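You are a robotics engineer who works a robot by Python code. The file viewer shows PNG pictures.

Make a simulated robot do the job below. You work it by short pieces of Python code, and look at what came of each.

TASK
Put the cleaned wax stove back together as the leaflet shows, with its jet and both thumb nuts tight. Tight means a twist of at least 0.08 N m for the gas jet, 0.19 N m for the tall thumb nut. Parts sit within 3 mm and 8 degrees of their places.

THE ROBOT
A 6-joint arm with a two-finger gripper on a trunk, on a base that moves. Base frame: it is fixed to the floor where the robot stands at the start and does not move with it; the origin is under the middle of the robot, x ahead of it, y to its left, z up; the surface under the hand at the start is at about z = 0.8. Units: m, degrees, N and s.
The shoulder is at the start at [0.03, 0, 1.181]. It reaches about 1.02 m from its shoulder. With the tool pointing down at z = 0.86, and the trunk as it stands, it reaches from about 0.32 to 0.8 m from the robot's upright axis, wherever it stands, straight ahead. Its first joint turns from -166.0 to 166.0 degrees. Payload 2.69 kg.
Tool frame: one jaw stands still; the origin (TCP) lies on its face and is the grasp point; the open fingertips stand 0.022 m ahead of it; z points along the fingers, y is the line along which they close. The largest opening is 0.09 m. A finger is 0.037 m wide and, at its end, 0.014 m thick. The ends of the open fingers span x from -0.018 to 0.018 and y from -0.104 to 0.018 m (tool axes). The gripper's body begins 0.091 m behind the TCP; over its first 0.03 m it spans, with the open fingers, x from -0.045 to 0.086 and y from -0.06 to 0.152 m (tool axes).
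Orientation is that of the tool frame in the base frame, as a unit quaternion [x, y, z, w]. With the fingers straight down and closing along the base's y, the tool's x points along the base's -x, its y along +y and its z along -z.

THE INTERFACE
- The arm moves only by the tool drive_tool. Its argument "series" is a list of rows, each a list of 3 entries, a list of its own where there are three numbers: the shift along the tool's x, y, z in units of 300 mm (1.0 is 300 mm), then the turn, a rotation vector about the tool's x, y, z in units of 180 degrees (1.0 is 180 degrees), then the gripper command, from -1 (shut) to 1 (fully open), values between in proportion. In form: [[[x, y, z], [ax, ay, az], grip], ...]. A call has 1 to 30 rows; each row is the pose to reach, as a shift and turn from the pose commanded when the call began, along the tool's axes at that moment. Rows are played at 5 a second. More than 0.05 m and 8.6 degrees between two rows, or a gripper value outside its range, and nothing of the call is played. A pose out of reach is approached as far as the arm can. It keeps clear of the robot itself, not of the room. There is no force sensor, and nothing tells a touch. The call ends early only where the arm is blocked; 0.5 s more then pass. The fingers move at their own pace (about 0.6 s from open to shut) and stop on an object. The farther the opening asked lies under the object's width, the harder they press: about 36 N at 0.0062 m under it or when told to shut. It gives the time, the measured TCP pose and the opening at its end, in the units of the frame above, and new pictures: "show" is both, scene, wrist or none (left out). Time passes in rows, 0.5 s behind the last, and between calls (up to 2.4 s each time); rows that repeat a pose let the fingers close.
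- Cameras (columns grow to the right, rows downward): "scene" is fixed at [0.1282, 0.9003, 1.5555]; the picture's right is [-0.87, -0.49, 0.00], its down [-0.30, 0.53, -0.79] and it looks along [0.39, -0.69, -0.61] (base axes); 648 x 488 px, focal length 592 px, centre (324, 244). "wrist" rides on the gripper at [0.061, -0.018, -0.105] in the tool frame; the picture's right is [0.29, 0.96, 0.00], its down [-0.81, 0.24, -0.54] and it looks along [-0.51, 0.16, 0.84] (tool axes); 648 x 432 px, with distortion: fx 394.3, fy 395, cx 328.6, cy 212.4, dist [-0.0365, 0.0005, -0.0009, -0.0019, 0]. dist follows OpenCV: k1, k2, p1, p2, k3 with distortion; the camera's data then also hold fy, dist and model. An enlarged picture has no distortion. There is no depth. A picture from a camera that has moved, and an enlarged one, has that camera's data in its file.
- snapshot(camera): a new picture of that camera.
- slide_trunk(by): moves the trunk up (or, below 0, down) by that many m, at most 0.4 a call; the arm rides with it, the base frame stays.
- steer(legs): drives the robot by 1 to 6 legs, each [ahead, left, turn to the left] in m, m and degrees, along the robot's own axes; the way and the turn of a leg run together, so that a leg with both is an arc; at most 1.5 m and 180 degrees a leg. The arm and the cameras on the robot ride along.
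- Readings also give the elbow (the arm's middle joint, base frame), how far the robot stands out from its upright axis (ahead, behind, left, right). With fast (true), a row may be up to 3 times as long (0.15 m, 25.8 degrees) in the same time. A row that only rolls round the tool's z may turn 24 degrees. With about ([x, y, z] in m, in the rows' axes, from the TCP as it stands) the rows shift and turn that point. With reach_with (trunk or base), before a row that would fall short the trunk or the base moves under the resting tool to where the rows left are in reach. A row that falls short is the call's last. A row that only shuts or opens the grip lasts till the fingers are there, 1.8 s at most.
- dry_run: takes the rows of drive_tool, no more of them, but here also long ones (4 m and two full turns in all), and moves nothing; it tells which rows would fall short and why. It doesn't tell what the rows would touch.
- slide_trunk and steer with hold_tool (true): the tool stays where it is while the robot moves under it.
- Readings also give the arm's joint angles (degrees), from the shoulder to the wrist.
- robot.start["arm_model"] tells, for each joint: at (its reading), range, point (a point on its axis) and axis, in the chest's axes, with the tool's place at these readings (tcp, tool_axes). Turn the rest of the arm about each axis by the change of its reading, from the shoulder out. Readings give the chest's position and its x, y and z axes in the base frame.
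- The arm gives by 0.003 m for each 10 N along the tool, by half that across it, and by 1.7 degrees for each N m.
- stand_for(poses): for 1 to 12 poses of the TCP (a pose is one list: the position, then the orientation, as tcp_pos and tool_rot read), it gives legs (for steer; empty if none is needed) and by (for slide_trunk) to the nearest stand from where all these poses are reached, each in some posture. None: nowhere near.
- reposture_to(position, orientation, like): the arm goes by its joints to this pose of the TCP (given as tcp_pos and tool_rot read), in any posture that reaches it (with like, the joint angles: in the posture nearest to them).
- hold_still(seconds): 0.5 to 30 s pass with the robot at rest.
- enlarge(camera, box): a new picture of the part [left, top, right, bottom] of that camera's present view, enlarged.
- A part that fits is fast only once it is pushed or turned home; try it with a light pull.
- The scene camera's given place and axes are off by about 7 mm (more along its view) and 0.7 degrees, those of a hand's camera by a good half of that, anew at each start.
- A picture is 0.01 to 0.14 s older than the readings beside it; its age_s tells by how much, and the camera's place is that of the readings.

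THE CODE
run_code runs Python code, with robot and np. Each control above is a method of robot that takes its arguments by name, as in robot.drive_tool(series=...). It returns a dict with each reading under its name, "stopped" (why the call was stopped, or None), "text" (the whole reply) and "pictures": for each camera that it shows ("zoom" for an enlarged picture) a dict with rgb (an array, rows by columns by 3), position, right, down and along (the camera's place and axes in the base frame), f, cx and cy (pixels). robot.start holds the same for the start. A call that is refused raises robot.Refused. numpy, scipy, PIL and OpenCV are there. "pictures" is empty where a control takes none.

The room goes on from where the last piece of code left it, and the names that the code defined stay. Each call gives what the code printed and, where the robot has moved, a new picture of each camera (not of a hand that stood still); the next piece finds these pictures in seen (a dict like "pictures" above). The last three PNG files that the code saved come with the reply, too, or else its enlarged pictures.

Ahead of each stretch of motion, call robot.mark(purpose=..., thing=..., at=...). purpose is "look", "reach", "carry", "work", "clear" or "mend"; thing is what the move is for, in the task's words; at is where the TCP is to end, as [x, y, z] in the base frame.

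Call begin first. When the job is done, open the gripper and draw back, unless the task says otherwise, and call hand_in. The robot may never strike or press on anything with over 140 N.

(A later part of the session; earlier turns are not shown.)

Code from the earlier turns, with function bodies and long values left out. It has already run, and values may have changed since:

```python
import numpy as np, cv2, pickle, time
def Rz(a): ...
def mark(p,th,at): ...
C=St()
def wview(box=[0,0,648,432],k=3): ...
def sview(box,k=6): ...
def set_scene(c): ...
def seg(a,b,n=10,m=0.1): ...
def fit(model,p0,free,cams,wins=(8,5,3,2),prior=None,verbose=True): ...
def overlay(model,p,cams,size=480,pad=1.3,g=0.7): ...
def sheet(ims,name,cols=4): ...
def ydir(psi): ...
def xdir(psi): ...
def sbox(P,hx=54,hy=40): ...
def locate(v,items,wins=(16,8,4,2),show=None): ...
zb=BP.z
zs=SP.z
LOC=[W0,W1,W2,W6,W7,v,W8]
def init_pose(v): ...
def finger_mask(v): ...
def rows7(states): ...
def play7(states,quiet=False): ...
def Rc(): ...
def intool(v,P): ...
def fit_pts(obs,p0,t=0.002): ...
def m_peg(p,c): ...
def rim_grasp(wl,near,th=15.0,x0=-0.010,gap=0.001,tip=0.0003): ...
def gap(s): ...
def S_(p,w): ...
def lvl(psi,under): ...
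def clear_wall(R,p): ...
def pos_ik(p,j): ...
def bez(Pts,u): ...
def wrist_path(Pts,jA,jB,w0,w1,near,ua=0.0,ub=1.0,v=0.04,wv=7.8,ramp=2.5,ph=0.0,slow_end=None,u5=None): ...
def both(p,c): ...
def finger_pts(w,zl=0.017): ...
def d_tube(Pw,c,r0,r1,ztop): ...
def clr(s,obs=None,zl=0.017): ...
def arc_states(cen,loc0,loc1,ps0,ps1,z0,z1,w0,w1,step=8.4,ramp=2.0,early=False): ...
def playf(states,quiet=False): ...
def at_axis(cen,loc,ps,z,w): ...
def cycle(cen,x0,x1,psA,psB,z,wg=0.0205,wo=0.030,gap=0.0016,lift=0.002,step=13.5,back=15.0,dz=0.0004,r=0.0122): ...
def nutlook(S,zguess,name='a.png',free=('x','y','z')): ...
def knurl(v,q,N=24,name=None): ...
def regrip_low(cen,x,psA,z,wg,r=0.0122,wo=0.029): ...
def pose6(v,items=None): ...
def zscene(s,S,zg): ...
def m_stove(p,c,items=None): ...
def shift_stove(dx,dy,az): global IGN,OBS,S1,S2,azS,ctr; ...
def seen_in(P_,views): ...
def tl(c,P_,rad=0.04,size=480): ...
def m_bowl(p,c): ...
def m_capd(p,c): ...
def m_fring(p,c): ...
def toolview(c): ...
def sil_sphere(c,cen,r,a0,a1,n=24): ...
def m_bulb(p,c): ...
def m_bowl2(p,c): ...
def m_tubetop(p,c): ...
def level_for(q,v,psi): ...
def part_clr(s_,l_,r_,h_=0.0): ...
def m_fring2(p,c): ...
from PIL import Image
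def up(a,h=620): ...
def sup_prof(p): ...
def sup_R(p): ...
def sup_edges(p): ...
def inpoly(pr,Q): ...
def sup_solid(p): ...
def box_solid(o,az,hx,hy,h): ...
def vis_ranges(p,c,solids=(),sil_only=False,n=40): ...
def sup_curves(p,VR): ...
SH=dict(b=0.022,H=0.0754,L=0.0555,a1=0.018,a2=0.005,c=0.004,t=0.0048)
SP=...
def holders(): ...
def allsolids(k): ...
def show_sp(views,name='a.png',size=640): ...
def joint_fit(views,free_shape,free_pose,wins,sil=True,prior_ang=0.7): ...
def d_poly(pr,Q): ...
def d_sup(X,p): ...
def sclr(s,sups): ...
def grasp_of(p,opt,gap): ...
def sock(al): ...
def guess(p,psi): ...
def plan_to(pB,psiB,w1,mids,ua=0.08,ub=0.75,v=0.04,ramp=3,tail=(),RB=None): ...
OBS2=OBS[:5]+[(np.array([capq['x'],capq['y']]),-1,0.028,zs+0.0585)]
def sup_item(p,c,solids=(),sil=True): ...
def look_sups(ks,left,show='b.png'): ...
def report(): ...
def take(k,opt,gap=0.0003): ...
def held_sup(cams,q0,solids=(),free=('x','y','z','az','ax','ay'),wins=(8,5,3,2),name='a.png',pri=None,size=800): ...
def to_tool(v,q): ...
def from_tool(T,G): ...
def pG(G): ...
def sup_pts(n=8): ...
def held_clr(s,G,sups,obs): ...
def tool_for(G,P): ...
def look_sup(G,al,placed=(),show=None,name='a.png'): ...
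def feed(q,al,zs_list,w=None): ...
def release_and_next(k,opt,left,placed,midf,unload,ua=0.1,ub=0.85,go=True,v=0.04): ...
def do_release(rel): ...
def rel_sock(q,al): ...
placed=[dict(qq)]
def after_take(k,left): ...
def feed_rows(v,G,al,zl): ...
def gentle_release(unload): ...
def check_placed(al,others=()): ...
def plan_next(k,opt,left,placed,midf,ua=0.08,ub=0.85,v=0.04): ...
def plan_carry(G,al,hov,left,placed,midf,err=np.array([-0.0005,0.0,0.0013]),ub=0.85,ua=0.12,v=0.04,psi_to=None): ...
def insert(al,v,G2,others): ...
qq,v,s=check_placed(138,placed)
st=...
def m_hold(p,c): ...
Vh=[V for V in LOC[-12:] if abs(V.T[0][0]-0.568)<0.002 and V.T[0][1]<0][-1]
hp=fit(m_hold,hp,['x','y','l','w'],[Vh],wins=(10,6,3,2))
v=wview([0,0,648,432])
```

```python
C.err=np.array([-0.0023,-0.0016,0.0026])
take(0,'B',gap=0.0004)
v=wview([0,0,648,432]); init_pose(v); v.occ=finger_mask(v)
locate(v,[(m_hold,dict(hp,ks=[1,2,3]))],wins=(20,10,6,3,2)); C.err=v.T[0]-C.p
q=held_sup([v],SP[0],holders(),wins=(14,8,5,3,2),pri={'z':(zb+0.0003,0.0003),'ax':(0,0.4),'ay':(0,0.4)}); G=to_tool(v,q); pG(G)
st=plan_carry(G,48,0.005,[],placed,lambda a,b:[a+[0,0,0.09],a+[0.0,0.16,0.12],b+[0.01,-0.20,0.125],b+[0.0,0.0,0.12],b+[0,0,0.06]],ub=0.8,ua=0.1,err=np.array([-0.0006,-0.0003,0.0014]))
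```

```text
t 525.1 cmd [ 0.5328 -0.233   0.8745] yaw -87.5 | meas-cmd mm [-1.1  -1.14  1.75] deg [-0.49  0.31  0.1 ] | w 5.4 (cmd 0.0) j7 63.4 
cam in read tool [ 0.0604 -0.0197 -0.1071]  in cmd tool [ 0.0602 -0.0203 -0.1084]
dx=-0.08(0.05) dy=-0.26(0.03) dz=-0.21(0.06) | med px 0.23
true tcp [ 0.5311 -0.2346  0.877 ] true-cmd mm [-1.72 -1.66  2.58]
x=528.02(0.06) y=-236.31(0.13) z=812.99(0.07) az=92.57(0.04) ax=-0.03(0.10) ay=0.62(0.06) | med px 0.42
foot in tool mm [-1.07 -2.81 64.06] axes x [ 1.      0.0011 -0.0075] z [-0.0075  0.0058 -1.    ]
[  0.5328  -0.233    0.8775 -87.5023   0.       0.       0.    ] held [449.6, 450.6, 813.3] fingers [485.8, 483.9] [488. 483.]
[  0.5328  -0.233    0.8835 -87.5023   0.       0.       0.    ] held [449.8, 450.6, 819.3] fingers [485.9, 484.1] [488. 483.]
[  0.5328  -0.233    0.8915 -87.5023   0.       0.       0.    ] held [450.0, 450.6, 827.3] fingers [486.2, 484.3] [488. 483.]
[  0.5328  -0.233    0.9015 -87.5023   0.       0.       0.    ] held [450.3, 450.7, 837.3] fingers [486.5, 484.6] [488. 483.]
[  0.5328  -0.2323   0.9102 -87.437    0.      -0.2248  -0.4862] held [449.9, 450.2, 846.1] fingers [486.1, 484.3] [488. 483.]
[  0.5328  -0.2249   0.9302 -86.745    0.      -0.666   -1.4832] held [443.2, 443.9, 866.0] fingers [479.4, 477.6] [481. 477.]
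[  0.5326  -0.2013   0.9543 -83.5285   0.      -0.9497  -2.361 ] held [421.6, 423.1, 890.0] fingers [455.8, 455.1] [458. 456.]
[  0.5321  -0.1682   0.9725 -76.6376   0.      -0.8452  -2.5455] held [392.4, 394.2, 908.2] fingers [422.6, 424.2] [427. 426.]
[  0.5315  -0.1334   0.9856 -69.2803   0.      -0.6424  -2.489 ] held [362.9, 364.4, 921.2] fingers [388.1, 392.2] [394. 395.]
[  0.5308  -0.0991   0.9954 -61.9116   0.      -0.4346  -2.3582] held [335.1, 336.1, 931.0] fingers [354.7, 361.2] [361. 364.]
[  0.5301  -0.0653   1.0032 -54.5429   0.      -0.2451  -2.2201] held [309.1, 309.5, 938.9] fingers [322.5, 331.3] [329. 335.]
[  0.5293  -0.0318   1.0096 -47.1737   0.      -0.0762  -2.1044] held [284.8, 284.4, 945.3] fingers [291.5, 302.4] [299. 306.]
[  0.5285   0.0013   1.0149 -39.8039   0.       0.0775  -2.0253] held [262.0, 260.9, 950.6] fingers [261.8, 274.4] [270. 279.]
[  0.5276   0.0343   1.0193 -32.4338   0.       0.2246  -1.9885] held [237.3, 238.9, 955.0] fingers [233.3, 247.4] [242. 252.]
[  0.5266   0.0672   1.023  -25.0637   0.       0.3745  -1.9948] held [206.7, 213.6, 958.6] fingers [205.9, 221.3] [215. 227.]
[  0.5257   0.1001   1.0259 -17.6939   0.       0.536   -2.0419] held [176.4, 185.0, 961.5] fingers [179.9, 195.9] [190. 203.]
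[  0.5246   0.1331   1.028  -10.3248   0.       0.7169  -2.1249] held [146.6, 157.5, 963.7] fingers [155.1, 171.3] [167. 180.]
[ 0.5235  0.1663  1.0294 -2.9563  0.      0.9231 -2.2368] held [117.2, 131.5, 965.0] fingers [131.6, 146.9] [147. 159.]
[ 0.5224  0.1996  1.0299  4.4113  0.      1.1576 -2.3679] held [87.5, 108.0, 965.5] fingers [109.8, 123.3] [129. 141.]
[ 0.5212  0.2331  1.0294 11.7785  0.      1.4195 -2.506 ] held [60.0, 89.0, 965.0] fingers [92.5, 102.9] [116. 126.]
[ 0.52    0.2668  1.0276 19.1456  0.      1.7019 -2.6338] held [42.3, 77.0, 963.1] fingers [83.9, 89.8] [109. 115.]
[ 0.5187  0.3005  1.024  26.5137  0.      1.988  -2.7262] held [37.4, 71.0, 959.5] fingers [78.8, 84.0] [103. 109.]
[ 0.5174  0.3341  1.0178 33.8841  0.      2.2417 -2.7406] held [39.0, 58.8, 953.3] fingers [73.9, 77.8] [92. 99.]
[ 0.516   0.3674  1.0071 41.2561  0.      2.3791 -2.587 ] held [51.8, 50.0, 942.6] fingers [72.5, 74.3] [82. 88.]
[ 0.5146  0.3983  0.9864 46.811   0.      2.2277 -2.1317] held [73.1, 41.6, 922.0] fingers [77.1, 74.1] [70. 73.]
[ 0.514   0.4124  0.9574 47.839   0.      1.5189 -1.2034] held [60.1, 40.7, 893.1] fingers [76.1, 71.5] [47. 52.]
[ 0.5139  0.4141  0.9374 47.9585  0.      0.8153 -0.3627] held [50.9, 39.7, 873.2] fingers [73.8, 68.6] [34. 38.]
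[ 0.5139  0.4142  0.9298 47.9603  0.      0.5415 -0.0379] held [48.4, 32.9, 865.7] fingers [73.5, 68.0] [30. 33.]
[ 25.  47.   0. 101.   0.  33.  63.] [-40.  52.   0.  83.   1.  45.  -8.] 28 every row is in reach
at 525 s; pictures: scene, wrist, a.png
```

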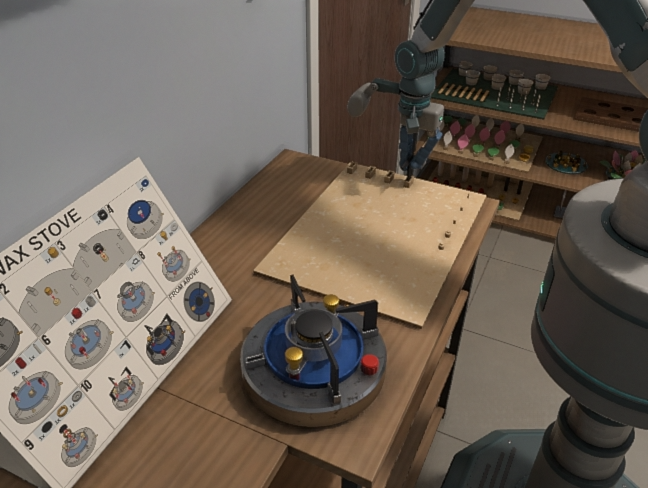

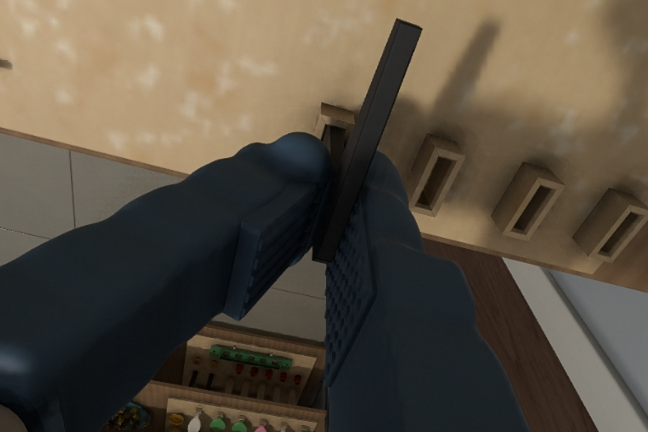

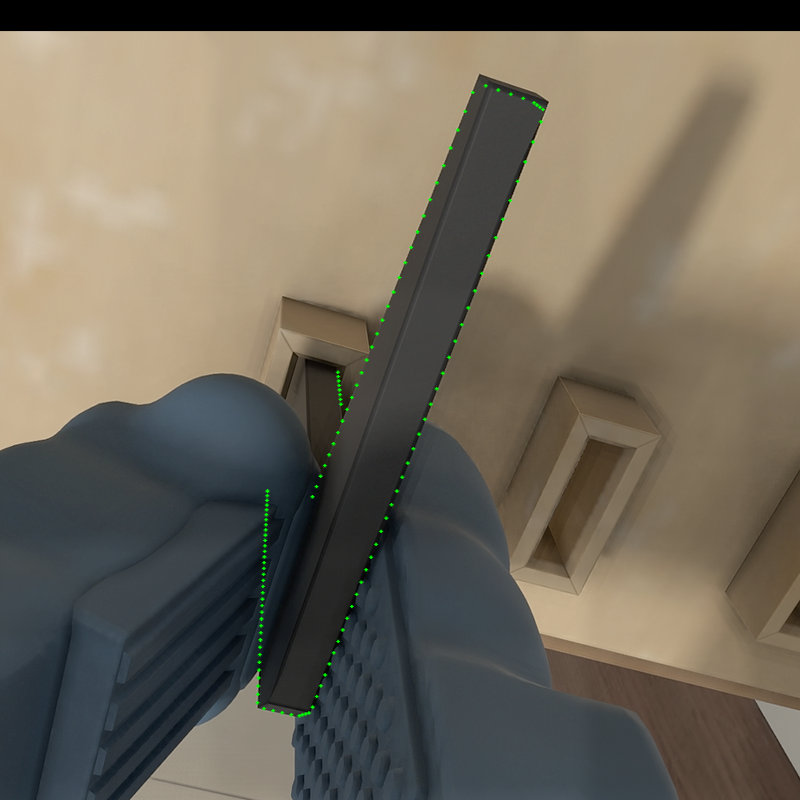

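```python
mark('carry','pot support',st[-1][:3]-[0,0,0.0207])
play7(st)
v,s,q,G2=look_sup(G,48,placed,show='b.png')
```

```text
t 531.8 cmd [0.5139 0.4142 0.9298] yaw 48.0 | meas-cmd mm [-0.3   0.14  2.1 ] deg [ 0.02 -0.09 -0.06] | w 0.1 (cmd 0.0) j7 -7.8 
cam in read tool [ 0.0617 -0.0187 -0.1057]  in cmd tool [ 0.0619 -0.0182 -0.1078]
dx=-0.54(0.02) dy=-0.49(0.03) dz=0.58(0.05) | med px 0.45
true tcp [0.5132 0.4135 0.9325] true-cmd mm [-0.73 -0.71  2.7 ]
x=516.91(0.06) y=412.44(0.07) z=867.95(0.09) az=-132.17(0.07) ax=-0.16(0.06) ay=-0.27(0.06) | med px 0.27
foot in tool mm [-1.2  -3.7  64.56] axes x [ 1.      0.0018 -0.0075] z [-0.0076  0.0091 -0.9999]
foot in socket frame mm (along, across, up) [ 0.18  1.2  21.52] rot deg [ 0.31  0.06 -0.07]
at 532 s; pictures: scene, wrist, b.png, a.png
```

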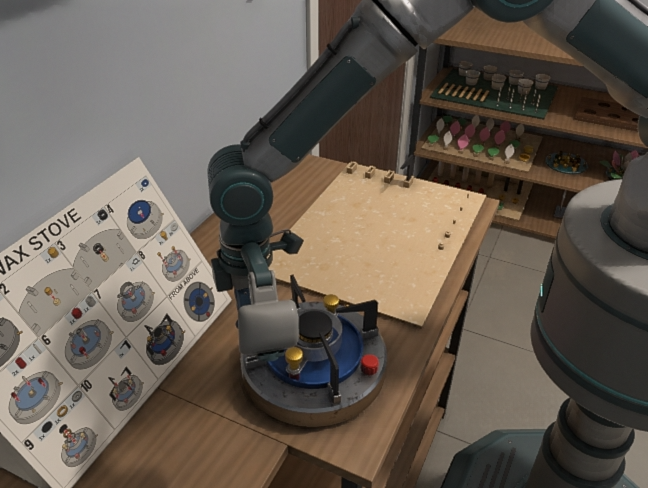

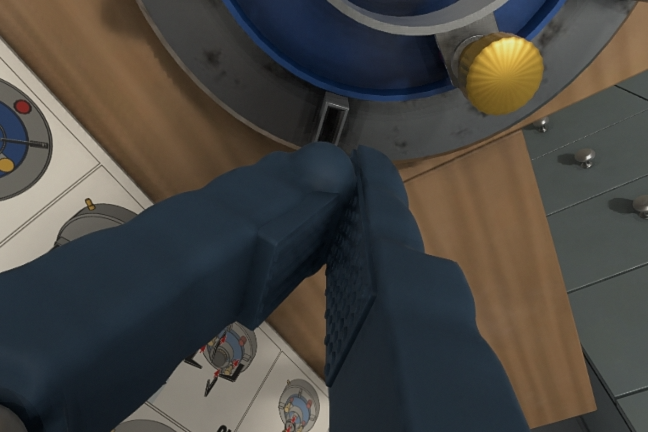

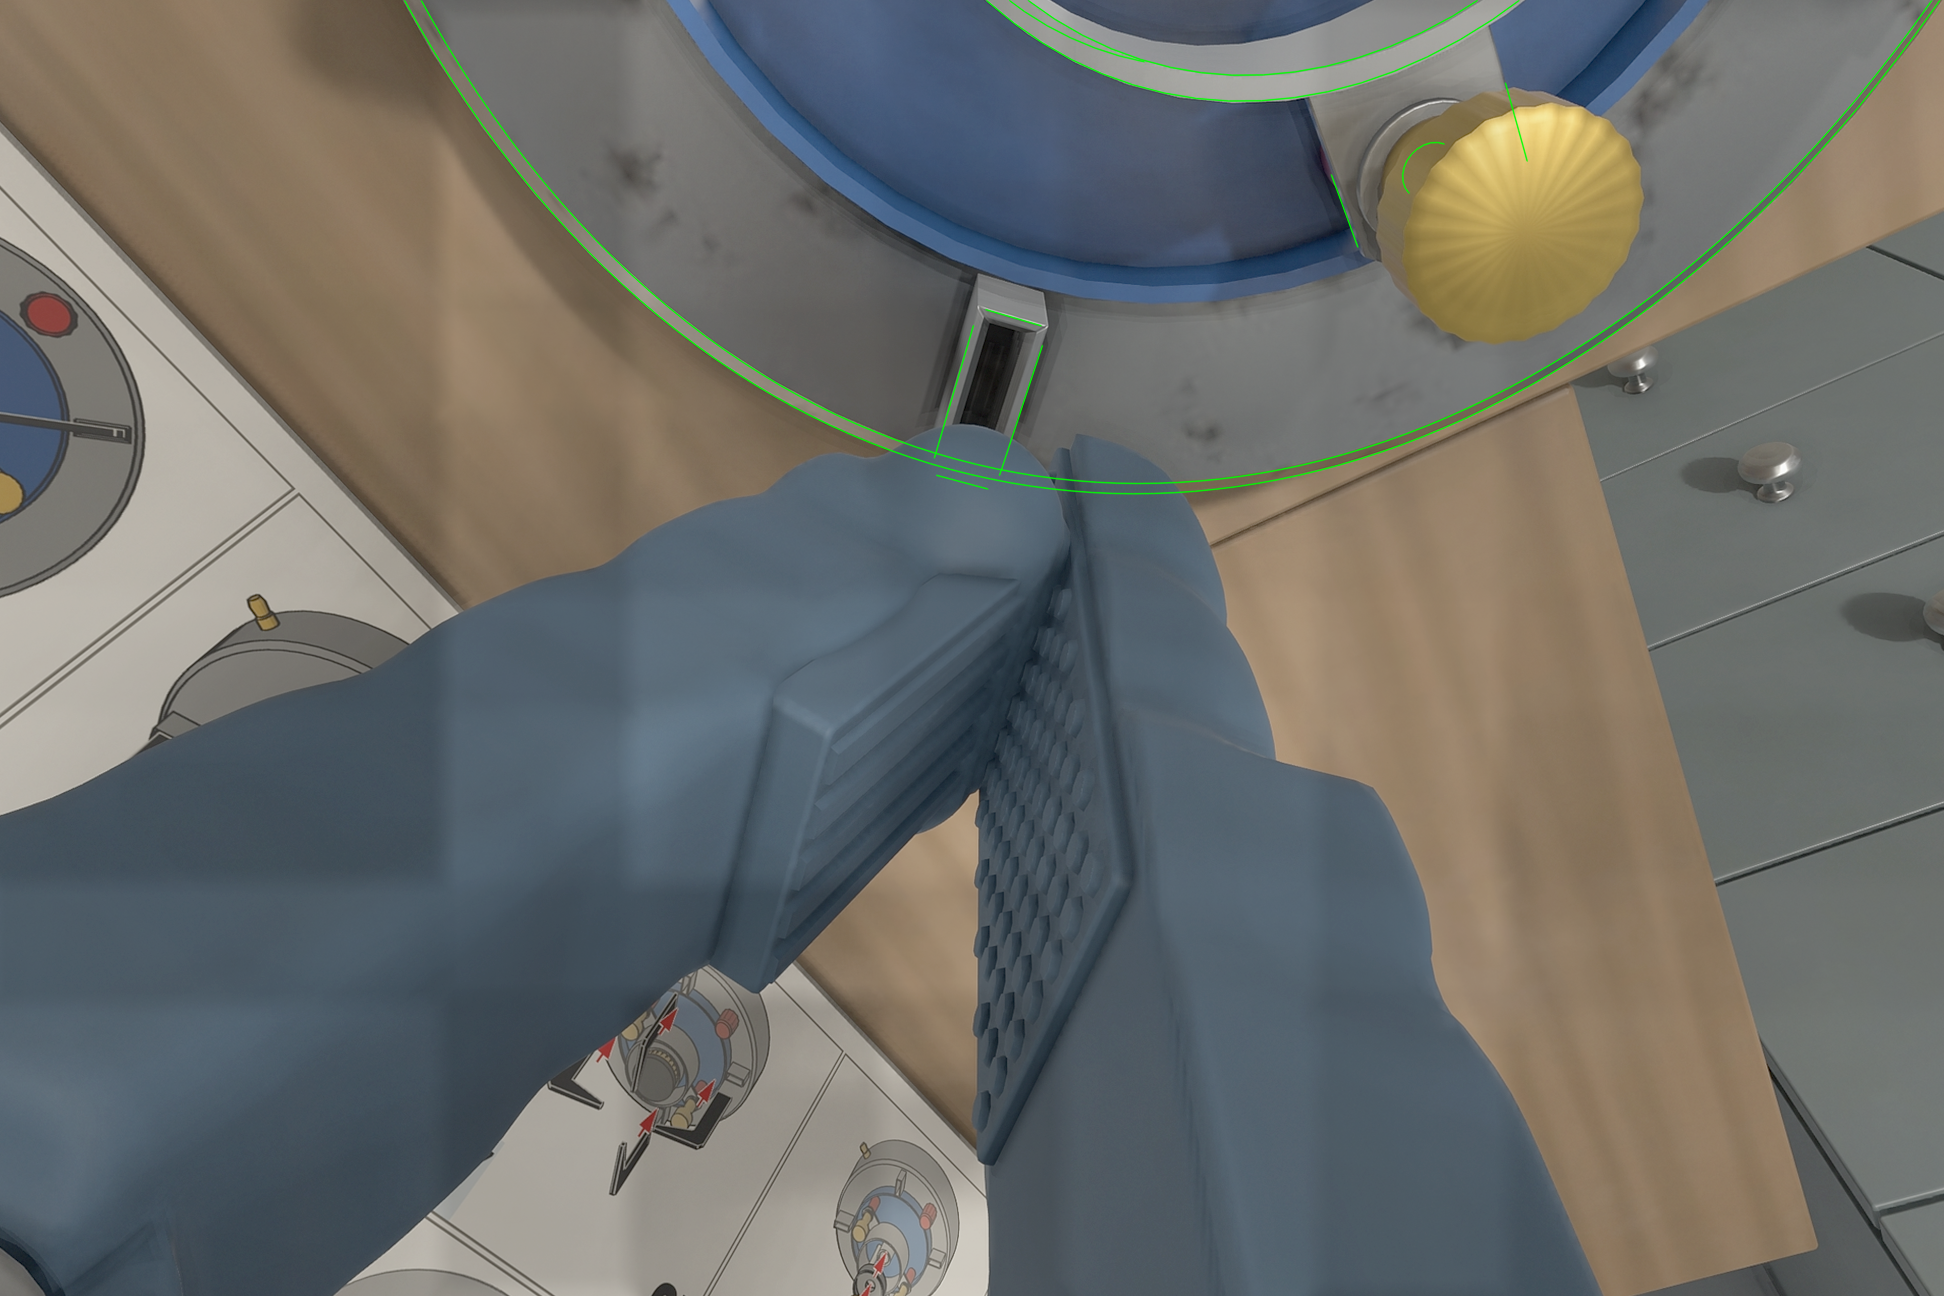

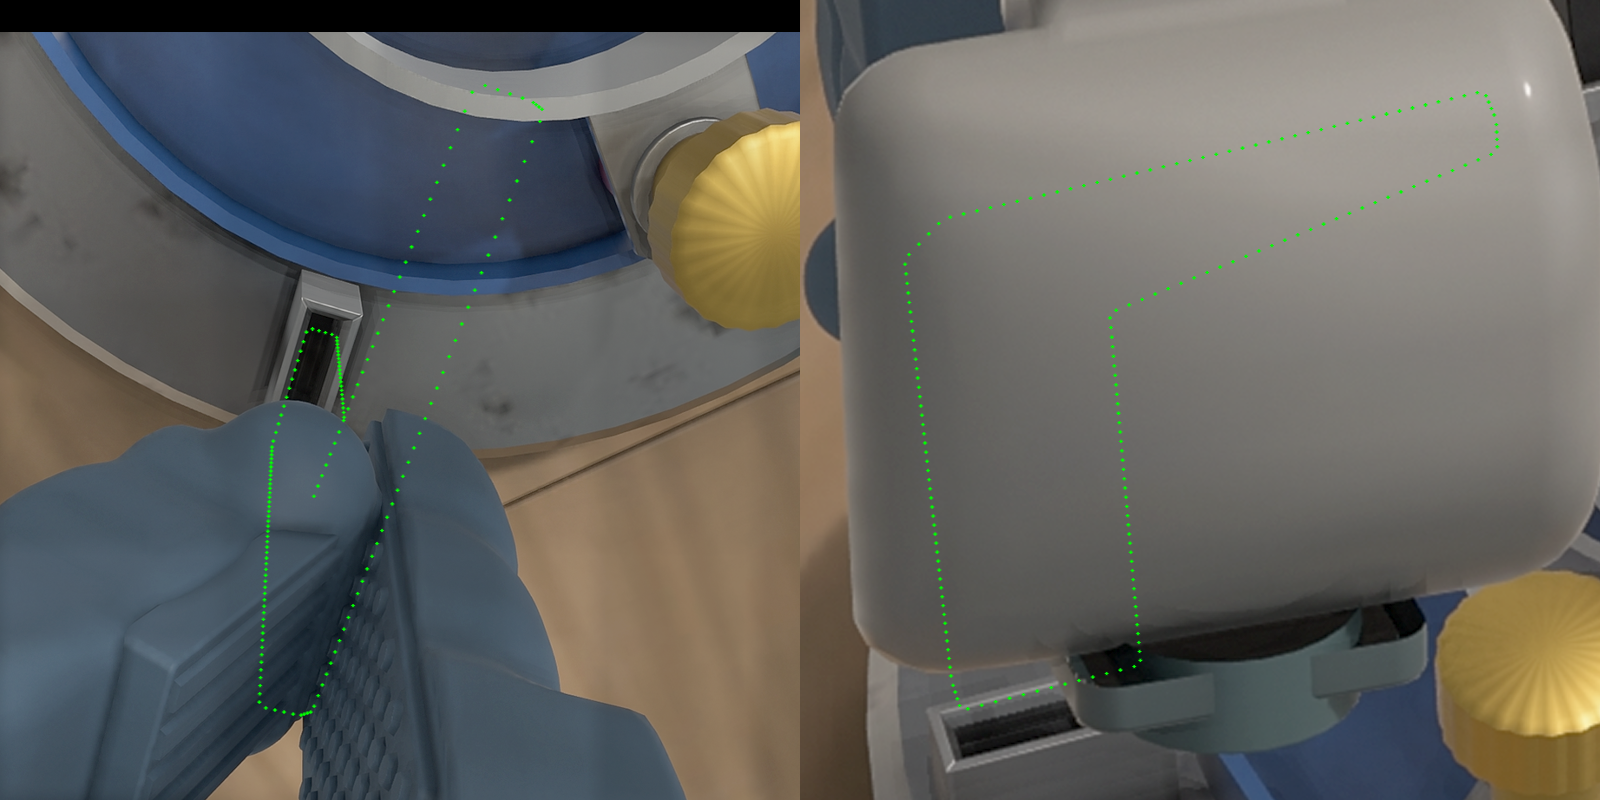

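```python
s=set_scene(sview(sbox(np.array([0.527,-0.22,0.85]),45,40)))
qq=held_sup([s],SP[0],holders(),free=('z','az','ax','ay','x'),wins=(14,8,5,3,2),pri={'x':(SP[0]['x'],0.0004),'ax':(0,3),'ay':(0,3)})
print(SP[0])
sheet(overlay(lambda p,c: sup_curves(p,vis_ranges(p,c,holders(),sil_only=True)),SP[0],[s],pad=1.5,size=800),'b.png')
```

```text
z=812.33(0.18) az=91.13(0.10) ax=0.23(0.14) ay=0.46(0.12) x=527.82(0.09) | med px 0.27
{'b': np.float64(0.02185941957795461), 'H': np.float64(0.07561205394047392), 'L': np.float64(0.05741789328924106), 'a1': np.float64(0.01599073609249619), 'a2': np.float64(0.00514896900897148), 'c': np.float64(0.004850970078268584), 't': np.float64(0.004914403806732569), 'az': np.float64(92.49768502038222), 'ax': 0.0, 'ay': 0.0, 'x': np.float64(0.5273301743329579), 'y': np.float64(-0.23669820656899979), 'z': np.float64(0.8124410413124669)}
at 532 s; pictures: a.png, b.png
```

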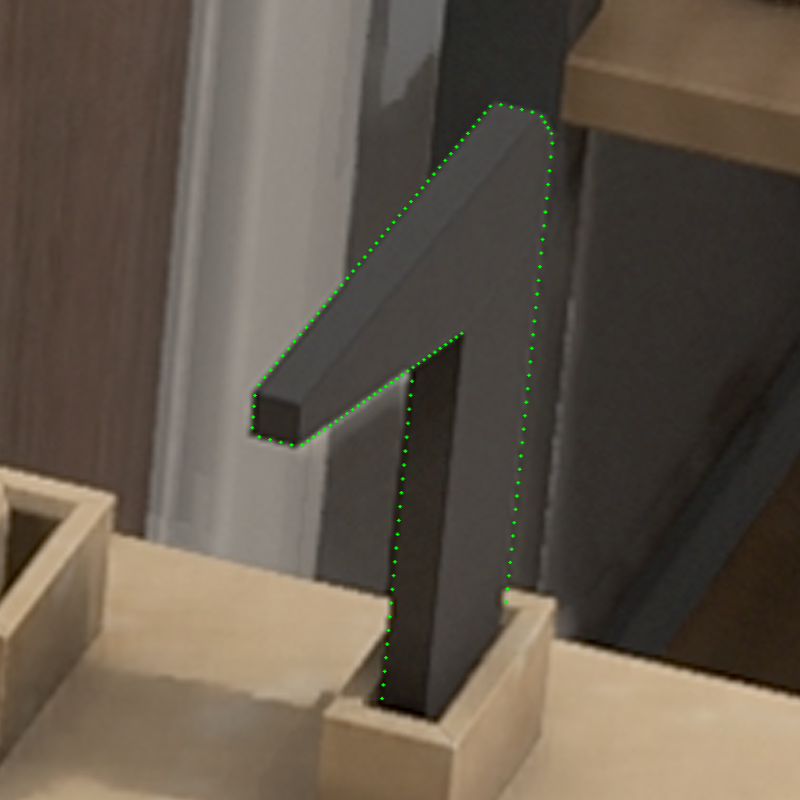

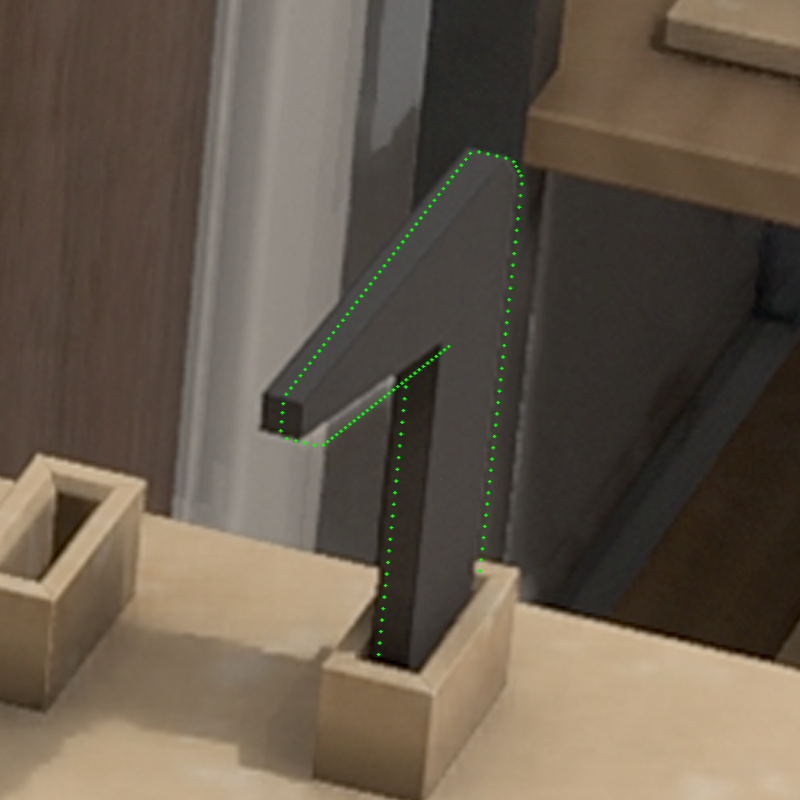

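```python
SP[0].update({k:qq[k] for k in('x','az','ax','ay')})
P=sock(318); Rs=sup_R(P); nrm=-Rs[:,1]   # side it leans to
print('lean side',nrm.round(3),'tool x',xdir(C.psi).round(3))
ct=np.array([P['x'],P['y'],0])+Rs[:,0]*0.006+nrm*(SH['t']/2+0.0005)
pP=ct-xdir(C.psi)*0.0182-ydir(C.psi)*0.004; pP[2]=zs+SH['H']-0.0075+0.022
pP=pP-np.array([-0.0006,-0.0005,0.0016])
Sx=lambda p,w=0.0: np.r_[p,47.9,w,0,0]
pre=pP+nrm*0.008
X=bez(np.array([C.p,C.p+[0.012,-0.02,0.006],pre+nrm*0.03+[0,0.01,0],pre]),np.array([0.1,0.3,0.56,0.8,0.95,1.0]))
nudge=[Sx(p) for p in X]+[Sx(pP+nrm*g) for g in(0.005,0.003,0.0015,0.0)]
for s_ in nudge: print(s_.round(4),[float(x) for x in sclr(s_,placed)],[float(x) for x in sclr(s_,[P])],np.round(clr(s_,OBS2),0))
print(robot.dry_run(series=rows7(np.array(nudge)))['text'][:100])
```

```text
lean side [ 0.67   0.742 -0.   ] tool x [-0.67  -0.743  0.   ]
[ 0.5181  0.4071  0.9314 47.9     0.      0.      0.    ] [73.3, 64.4] [76.2, 67.6] [32. 33.]
[ 0.529   0.3877  0.9336 47.9     0.      0.      0.    ] [60.1, 56.8] [63.3, 60.0] [29. 34.]
[ 0.5424  0.3562  0.9348 47.9     0.      0.      0.    ] [44.8, 42.4] [48.2, 45.7] [31. 42.]
[ 0.5475  0.3261  0.935  47.9     0.      0.      0.    ] [25.9, 23.4] [29.3, 26.8] [38. 52.]
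[ 0.5441  0.3092  0.935  47.9     0.      0.      0.    ] [11.2, 8.7] [14.5, 12.0] [41. 57.]
[ 0.5415  0.3042  0.9349 47.9     0.      0.      0.    ] [5.7, 3.2] [9.0, 6.5] [41. 58.]
[ 0.5395  0.3019  0.9349 47.9     0.      0.      0.    ] [2.8, 0.2] [6.0, 3.5] [41. 57.]
[ 0.5382  0.3004  0.9349 47.9     0.      0.      0.    ] [0.9, -1.7] [4.0, 1.5] [41. 57.]
[ 0.5372  0.2993  0.9349 47.9     0.      0.      0.    ] [-0.6, -1.7] [2.5, -0.0] [40. 57.]
[ 0.5361  0.2982  0.9349 47.9     0.      0.      0.    ] [-2.1, -2.2] [1.0, -1.5] [40. 57.]
every row is in reach
at 532 s; pictures: scene, wrist
```

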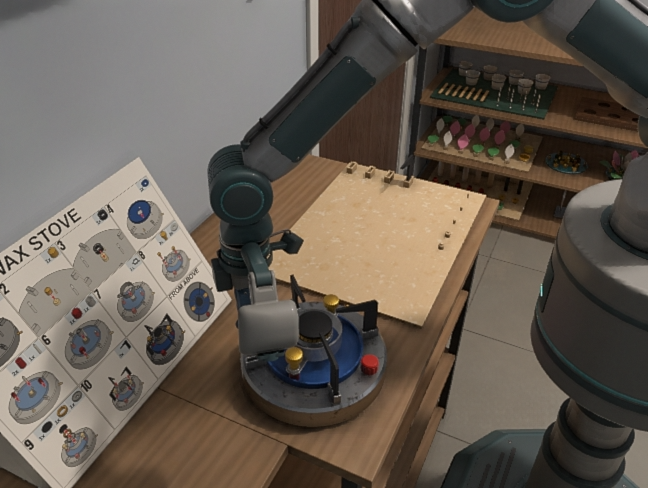

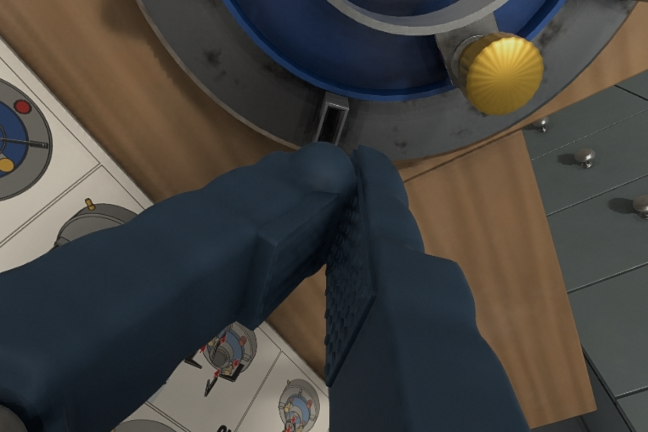

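```python
mark('mend','pot support',pP)
play7(np.array(nudge))
qq,v,s=check_placed(318,placed[1:])
```

```text
t 534.0 cmd [0.5361 0.2982 0.9349] yaw 47.9 | meas-cmd mm [-0.65  0.58  1.85] deg [-0.2   0.16  0.  ] | w 0.1 (cmd 0.0) j7 -17.2 
cam in read tool [ 0.0618 -0.0179 -0.1062]  in cmd tool [ 0.0614 -0.017  -0.1084]
dx=-0.34(0.01) dy=-1.29(0.02) dz=-0.22(0.03) | med px 0.29
true tcp [0.5352 0.2972 0.9369] true-cmd mm [-0.97 -0.98  1.98]
x=523.08(0.04) y=280.24(0.06) z=846.16(0.06) az=138.06(0.05) ax=-1.83(0.07) ay=1.79(0.06) | med px 0.37
foot [-0.45  0.16 -0.28] middle [-0.54 -2.04 -0.31] tip [-0.58 -3.05 -0.25] rot [ 2.56 -0.1   0.17]
at 534 s; pictures: scene, wrist, a.png
```

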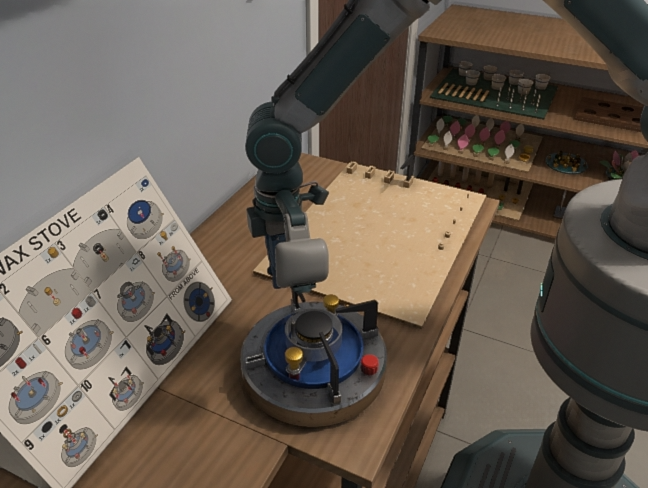

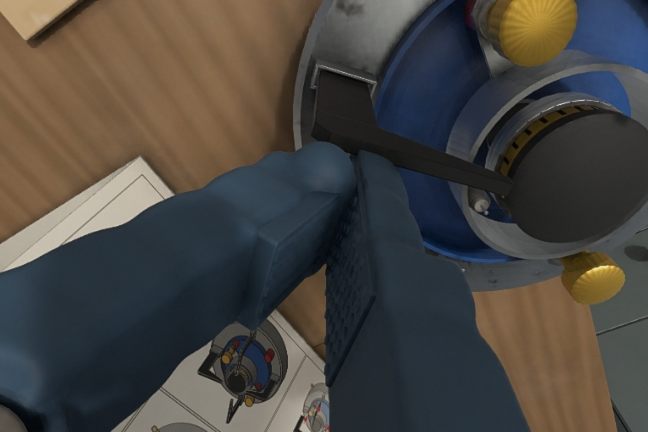

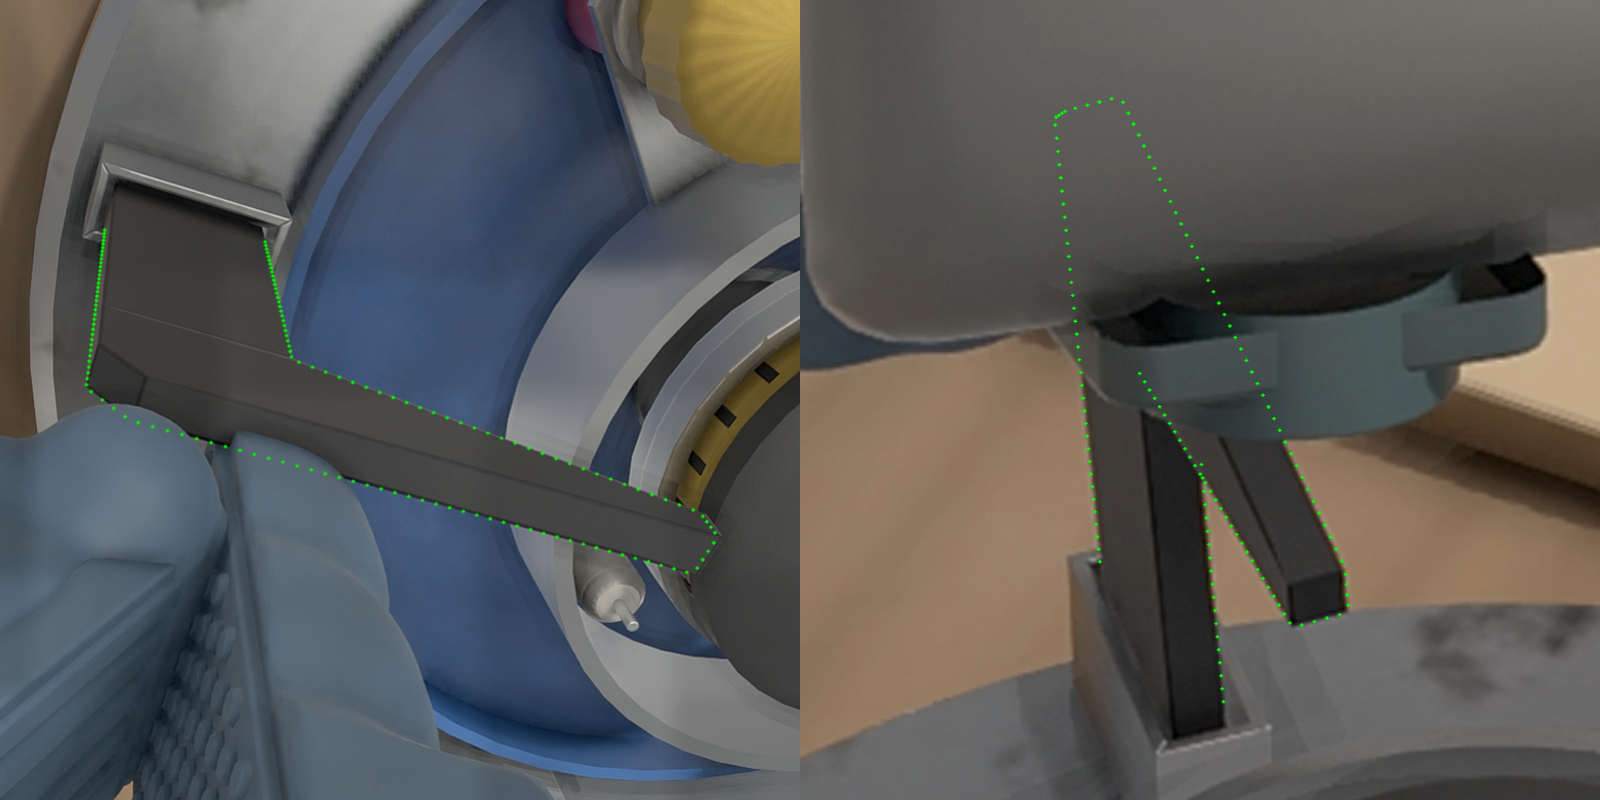

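```python
Rq=sup_R(qq); oq=np.array([qq['x'],qq['y'],qq['z']])
for l_ in ([0.006,-SH['t']/2,SH['H']],[0.006,SH['t']/2,SH['H']],[-0.006,-SH['t']/2,SH['H']]):
    print('plate top edge in tool',(intool(v,oq+Rq@l_)*1000).round(1), v.proj(np.array([oq+Rq@l_])).round(0))
for t_ in ([0.018,0,0.022],[0.018,0.002,0.021],[0.015,0.002,0.022],[0.018,0.002,0.015],[0.018,0.002,0.010],[-0.018,0,0.022]):
    print(t_, v.proj(np.array([v.T[0]+v.T[1]@t_])).round(0))
zz=robot.enlarge(camera='wrist',box=[300,110,420,200])['pictures']['zoom']['rgb']
Image.fromarray(np.clip(255*(zz/255.)**0.5,0,255).astype(np.uint8)).resize((1296,972)).save('a.png')
```

```text
plate top edge in tool [14.9  3.5 15.4] [[1087.  470.]]
plate top edge in tool [19.8  3.4 15.1] [[1102.  429.]]
plate top edge in tool [14.8 -8.5 15.4] [[977. 441.]]
[0.018, 0, 0.022] [[1061.  411.]]
[0.018, 0.002, 0.021] [[1079.  420.]]
[0.015, 0.002, 0.022] [[1070.  441.]]
[0.018, 0.002, 0.015] [[1083.  442.]]
[0.018, 0.002, 0.01] [[1087.  461.]]
[-0.018, 0, 0.022] [[969. 675.]]
at 534 s; pictures: a.png
```

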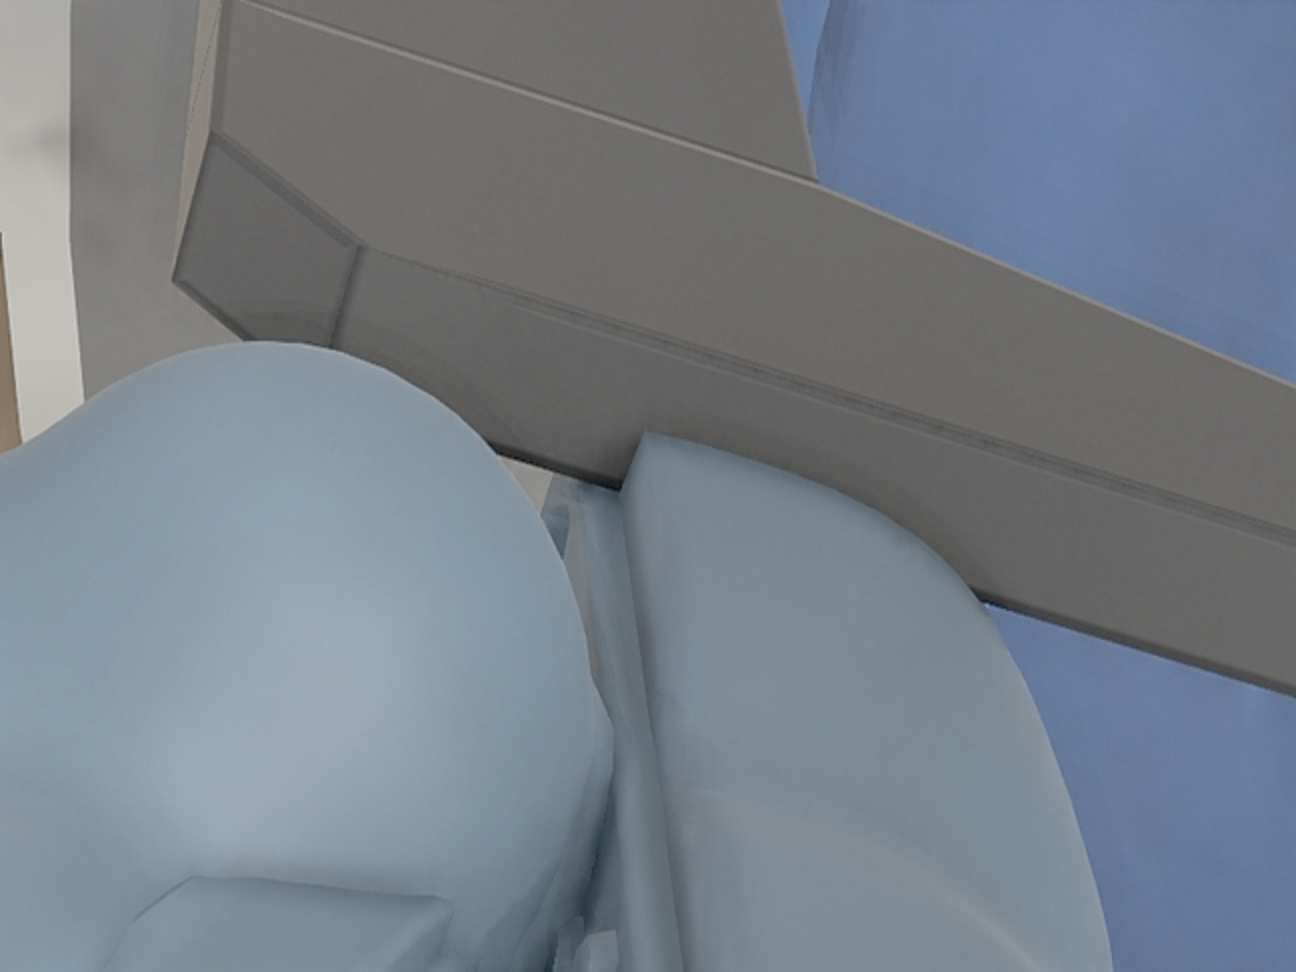

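```python
p0=C.p.copy(); dn=np.array([0,0,-0.0055])
mark('mend','pot support',p0+dn+nrm*0.001)
play7([Sx(p0+nrm*0.0055),Sx(p0+nrm*0.0062+dn*0.8),Sx(p0+nrm*0.0045+dn),Sx(p0+nrm*0.003+dn),Sx(p0+nrm*0.002+dn),Sx(p0+nrm*0.001+dn)])
qq,v,s=check_placed(318,placed[1:])
```

```text
t 535.6 cmd [0.5368 0.299  0.9294] yaw 47.9 | meas-cmd mm [-0.32 -0.06  1.65] deg [-0.2   0.16  0.  ] | w 0.1 (cmd 0.0) j7 -17.1 
cam in read tool [ 0.0626 -0.018  -0.1055]  in cmd tool [ 0.0624 -0.0178 -0.1075]
dx=-0.72(0.01) dy=-0.39(0.02) dz=-0.10(0.03) | med px 0.44
true tcp [0.5356 0.2982 0.9312] true-cmd mm [-1.21 -0.76  1.73]
x=523.14(0.04) y=280.22(0.06) z=846.37(0.06) az=138.04(0.05) ax=-1.84(0.06) ay=1.66(0.06) | med px 0.31
foot [-0.51  0.14 -0.06] middle [-0.51 -1.99 -0.11] tip [-0.51 -2.99 -0.12] rot [ 2.48 -0.    0.15]
at 536 s; pictures: scene, wrist, a.png
```

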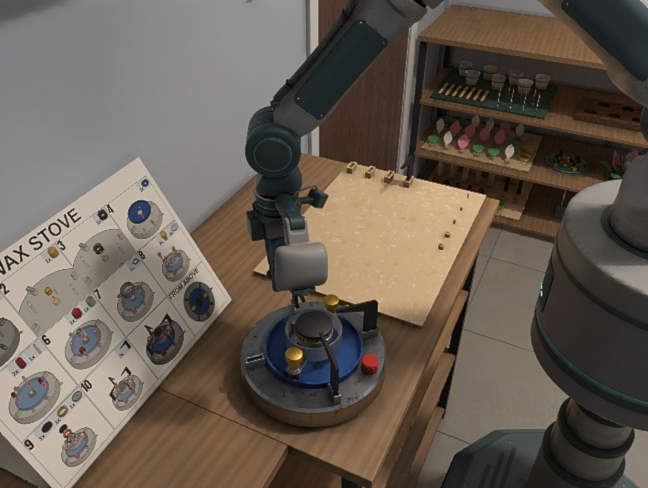

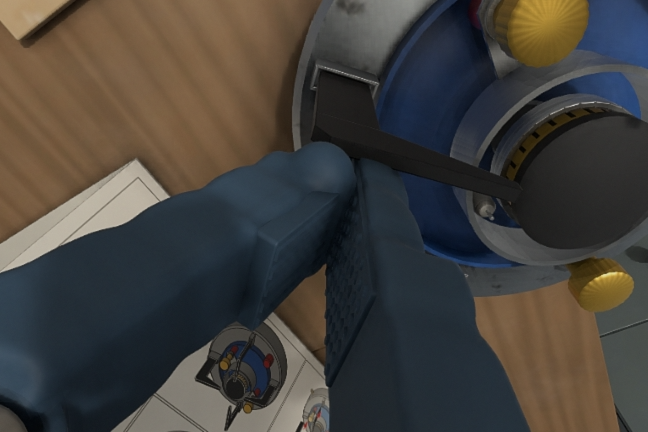

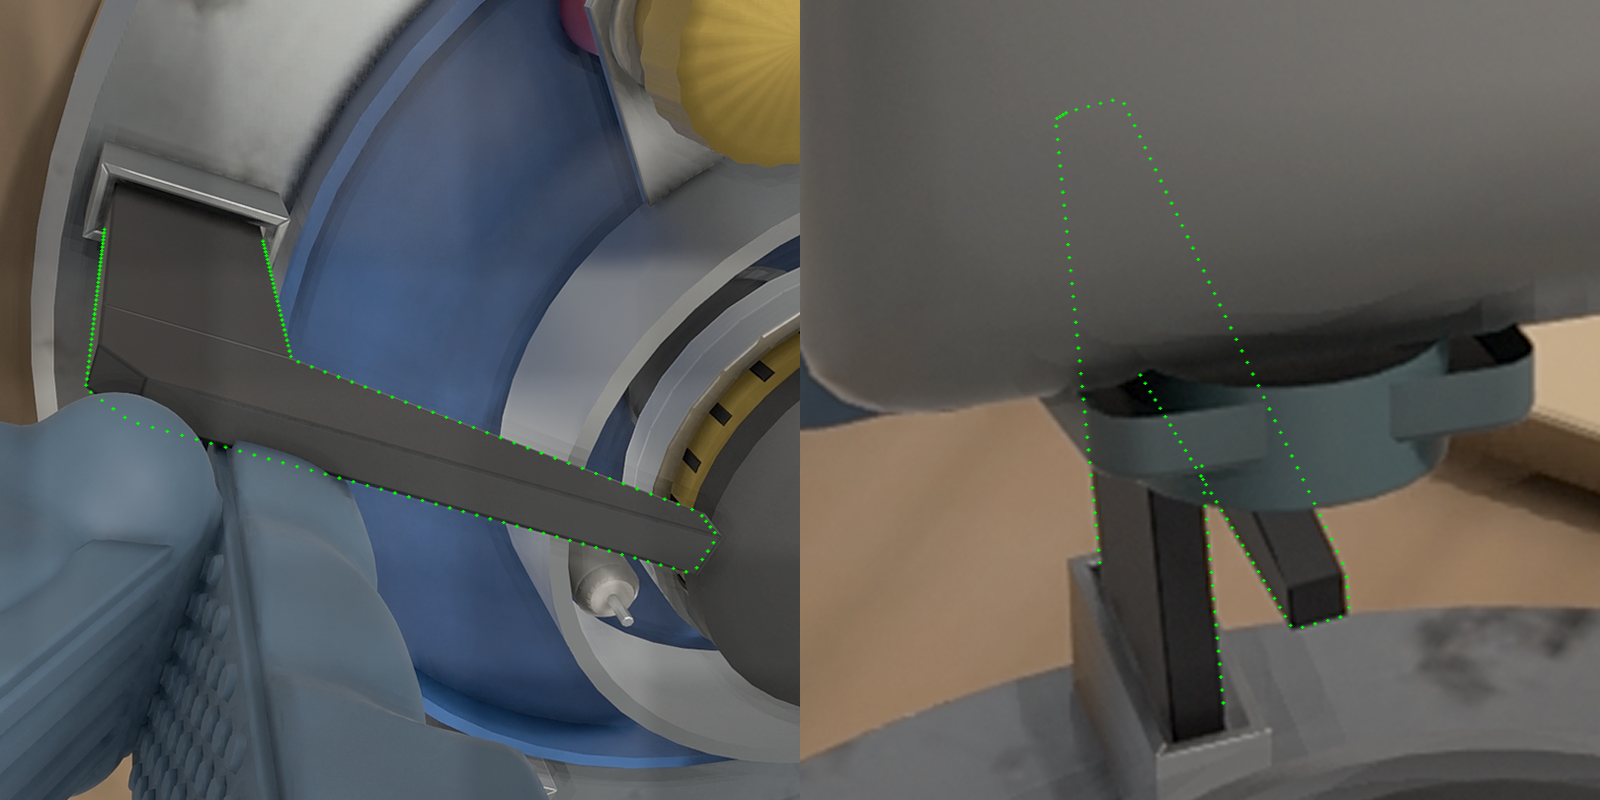

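```python
p0=C.p.copy()
play7([Sx(p0-nrm*0.0012),Sx(p0-nrm*0.0025)])
qq,v,s=check_placed(318,placed[1:])
Rq=sup_R(qq); oq=np.array([qq['x'],qq['y'],qq['z']]); print((intool(v,oq+Rq@[0.006,-SH['t']/2,SH['H']])*1000).round(1))
```

```text
t 536.5 cmd [0.5351 0.2971 0.9294] yaw 47.9 | meas-cmd mm [-0.14  0.8   1.35] deg [-0.2   0.16  0.  ] | w 0.1 (cmd 0.0) j7 -17.2 
cam in read tool [ 0.0622 -0.0176 -0.1069]  in cmd tool [ 0.0612 -0.017  -0.1086]
dx=-0.88(0.01) dy=-0.87(0.02) dz=-0.61(0.03) | med px 0.30
true tcp [0.5338 0.2967 0.9309] true-cmd mm [-1.32 -0.45  1.48]
x=523.10(0.04) y=280.49(0.08) z=846.14(0.06) az=138.00(0.06) ax=-1.07(0.07) ay=1.04(0.06) | med px 0.29
foot [-0.3  -0.03 -0.3 ] middle [-0.35 -1.31 -0.3 ] tip [-0.37 -1.89 -0.26] rot [ 1.49 -0.06  0.11]
[14.8  3.   9.3]
at 536 s; pictures: scene, wrist, a.png
```

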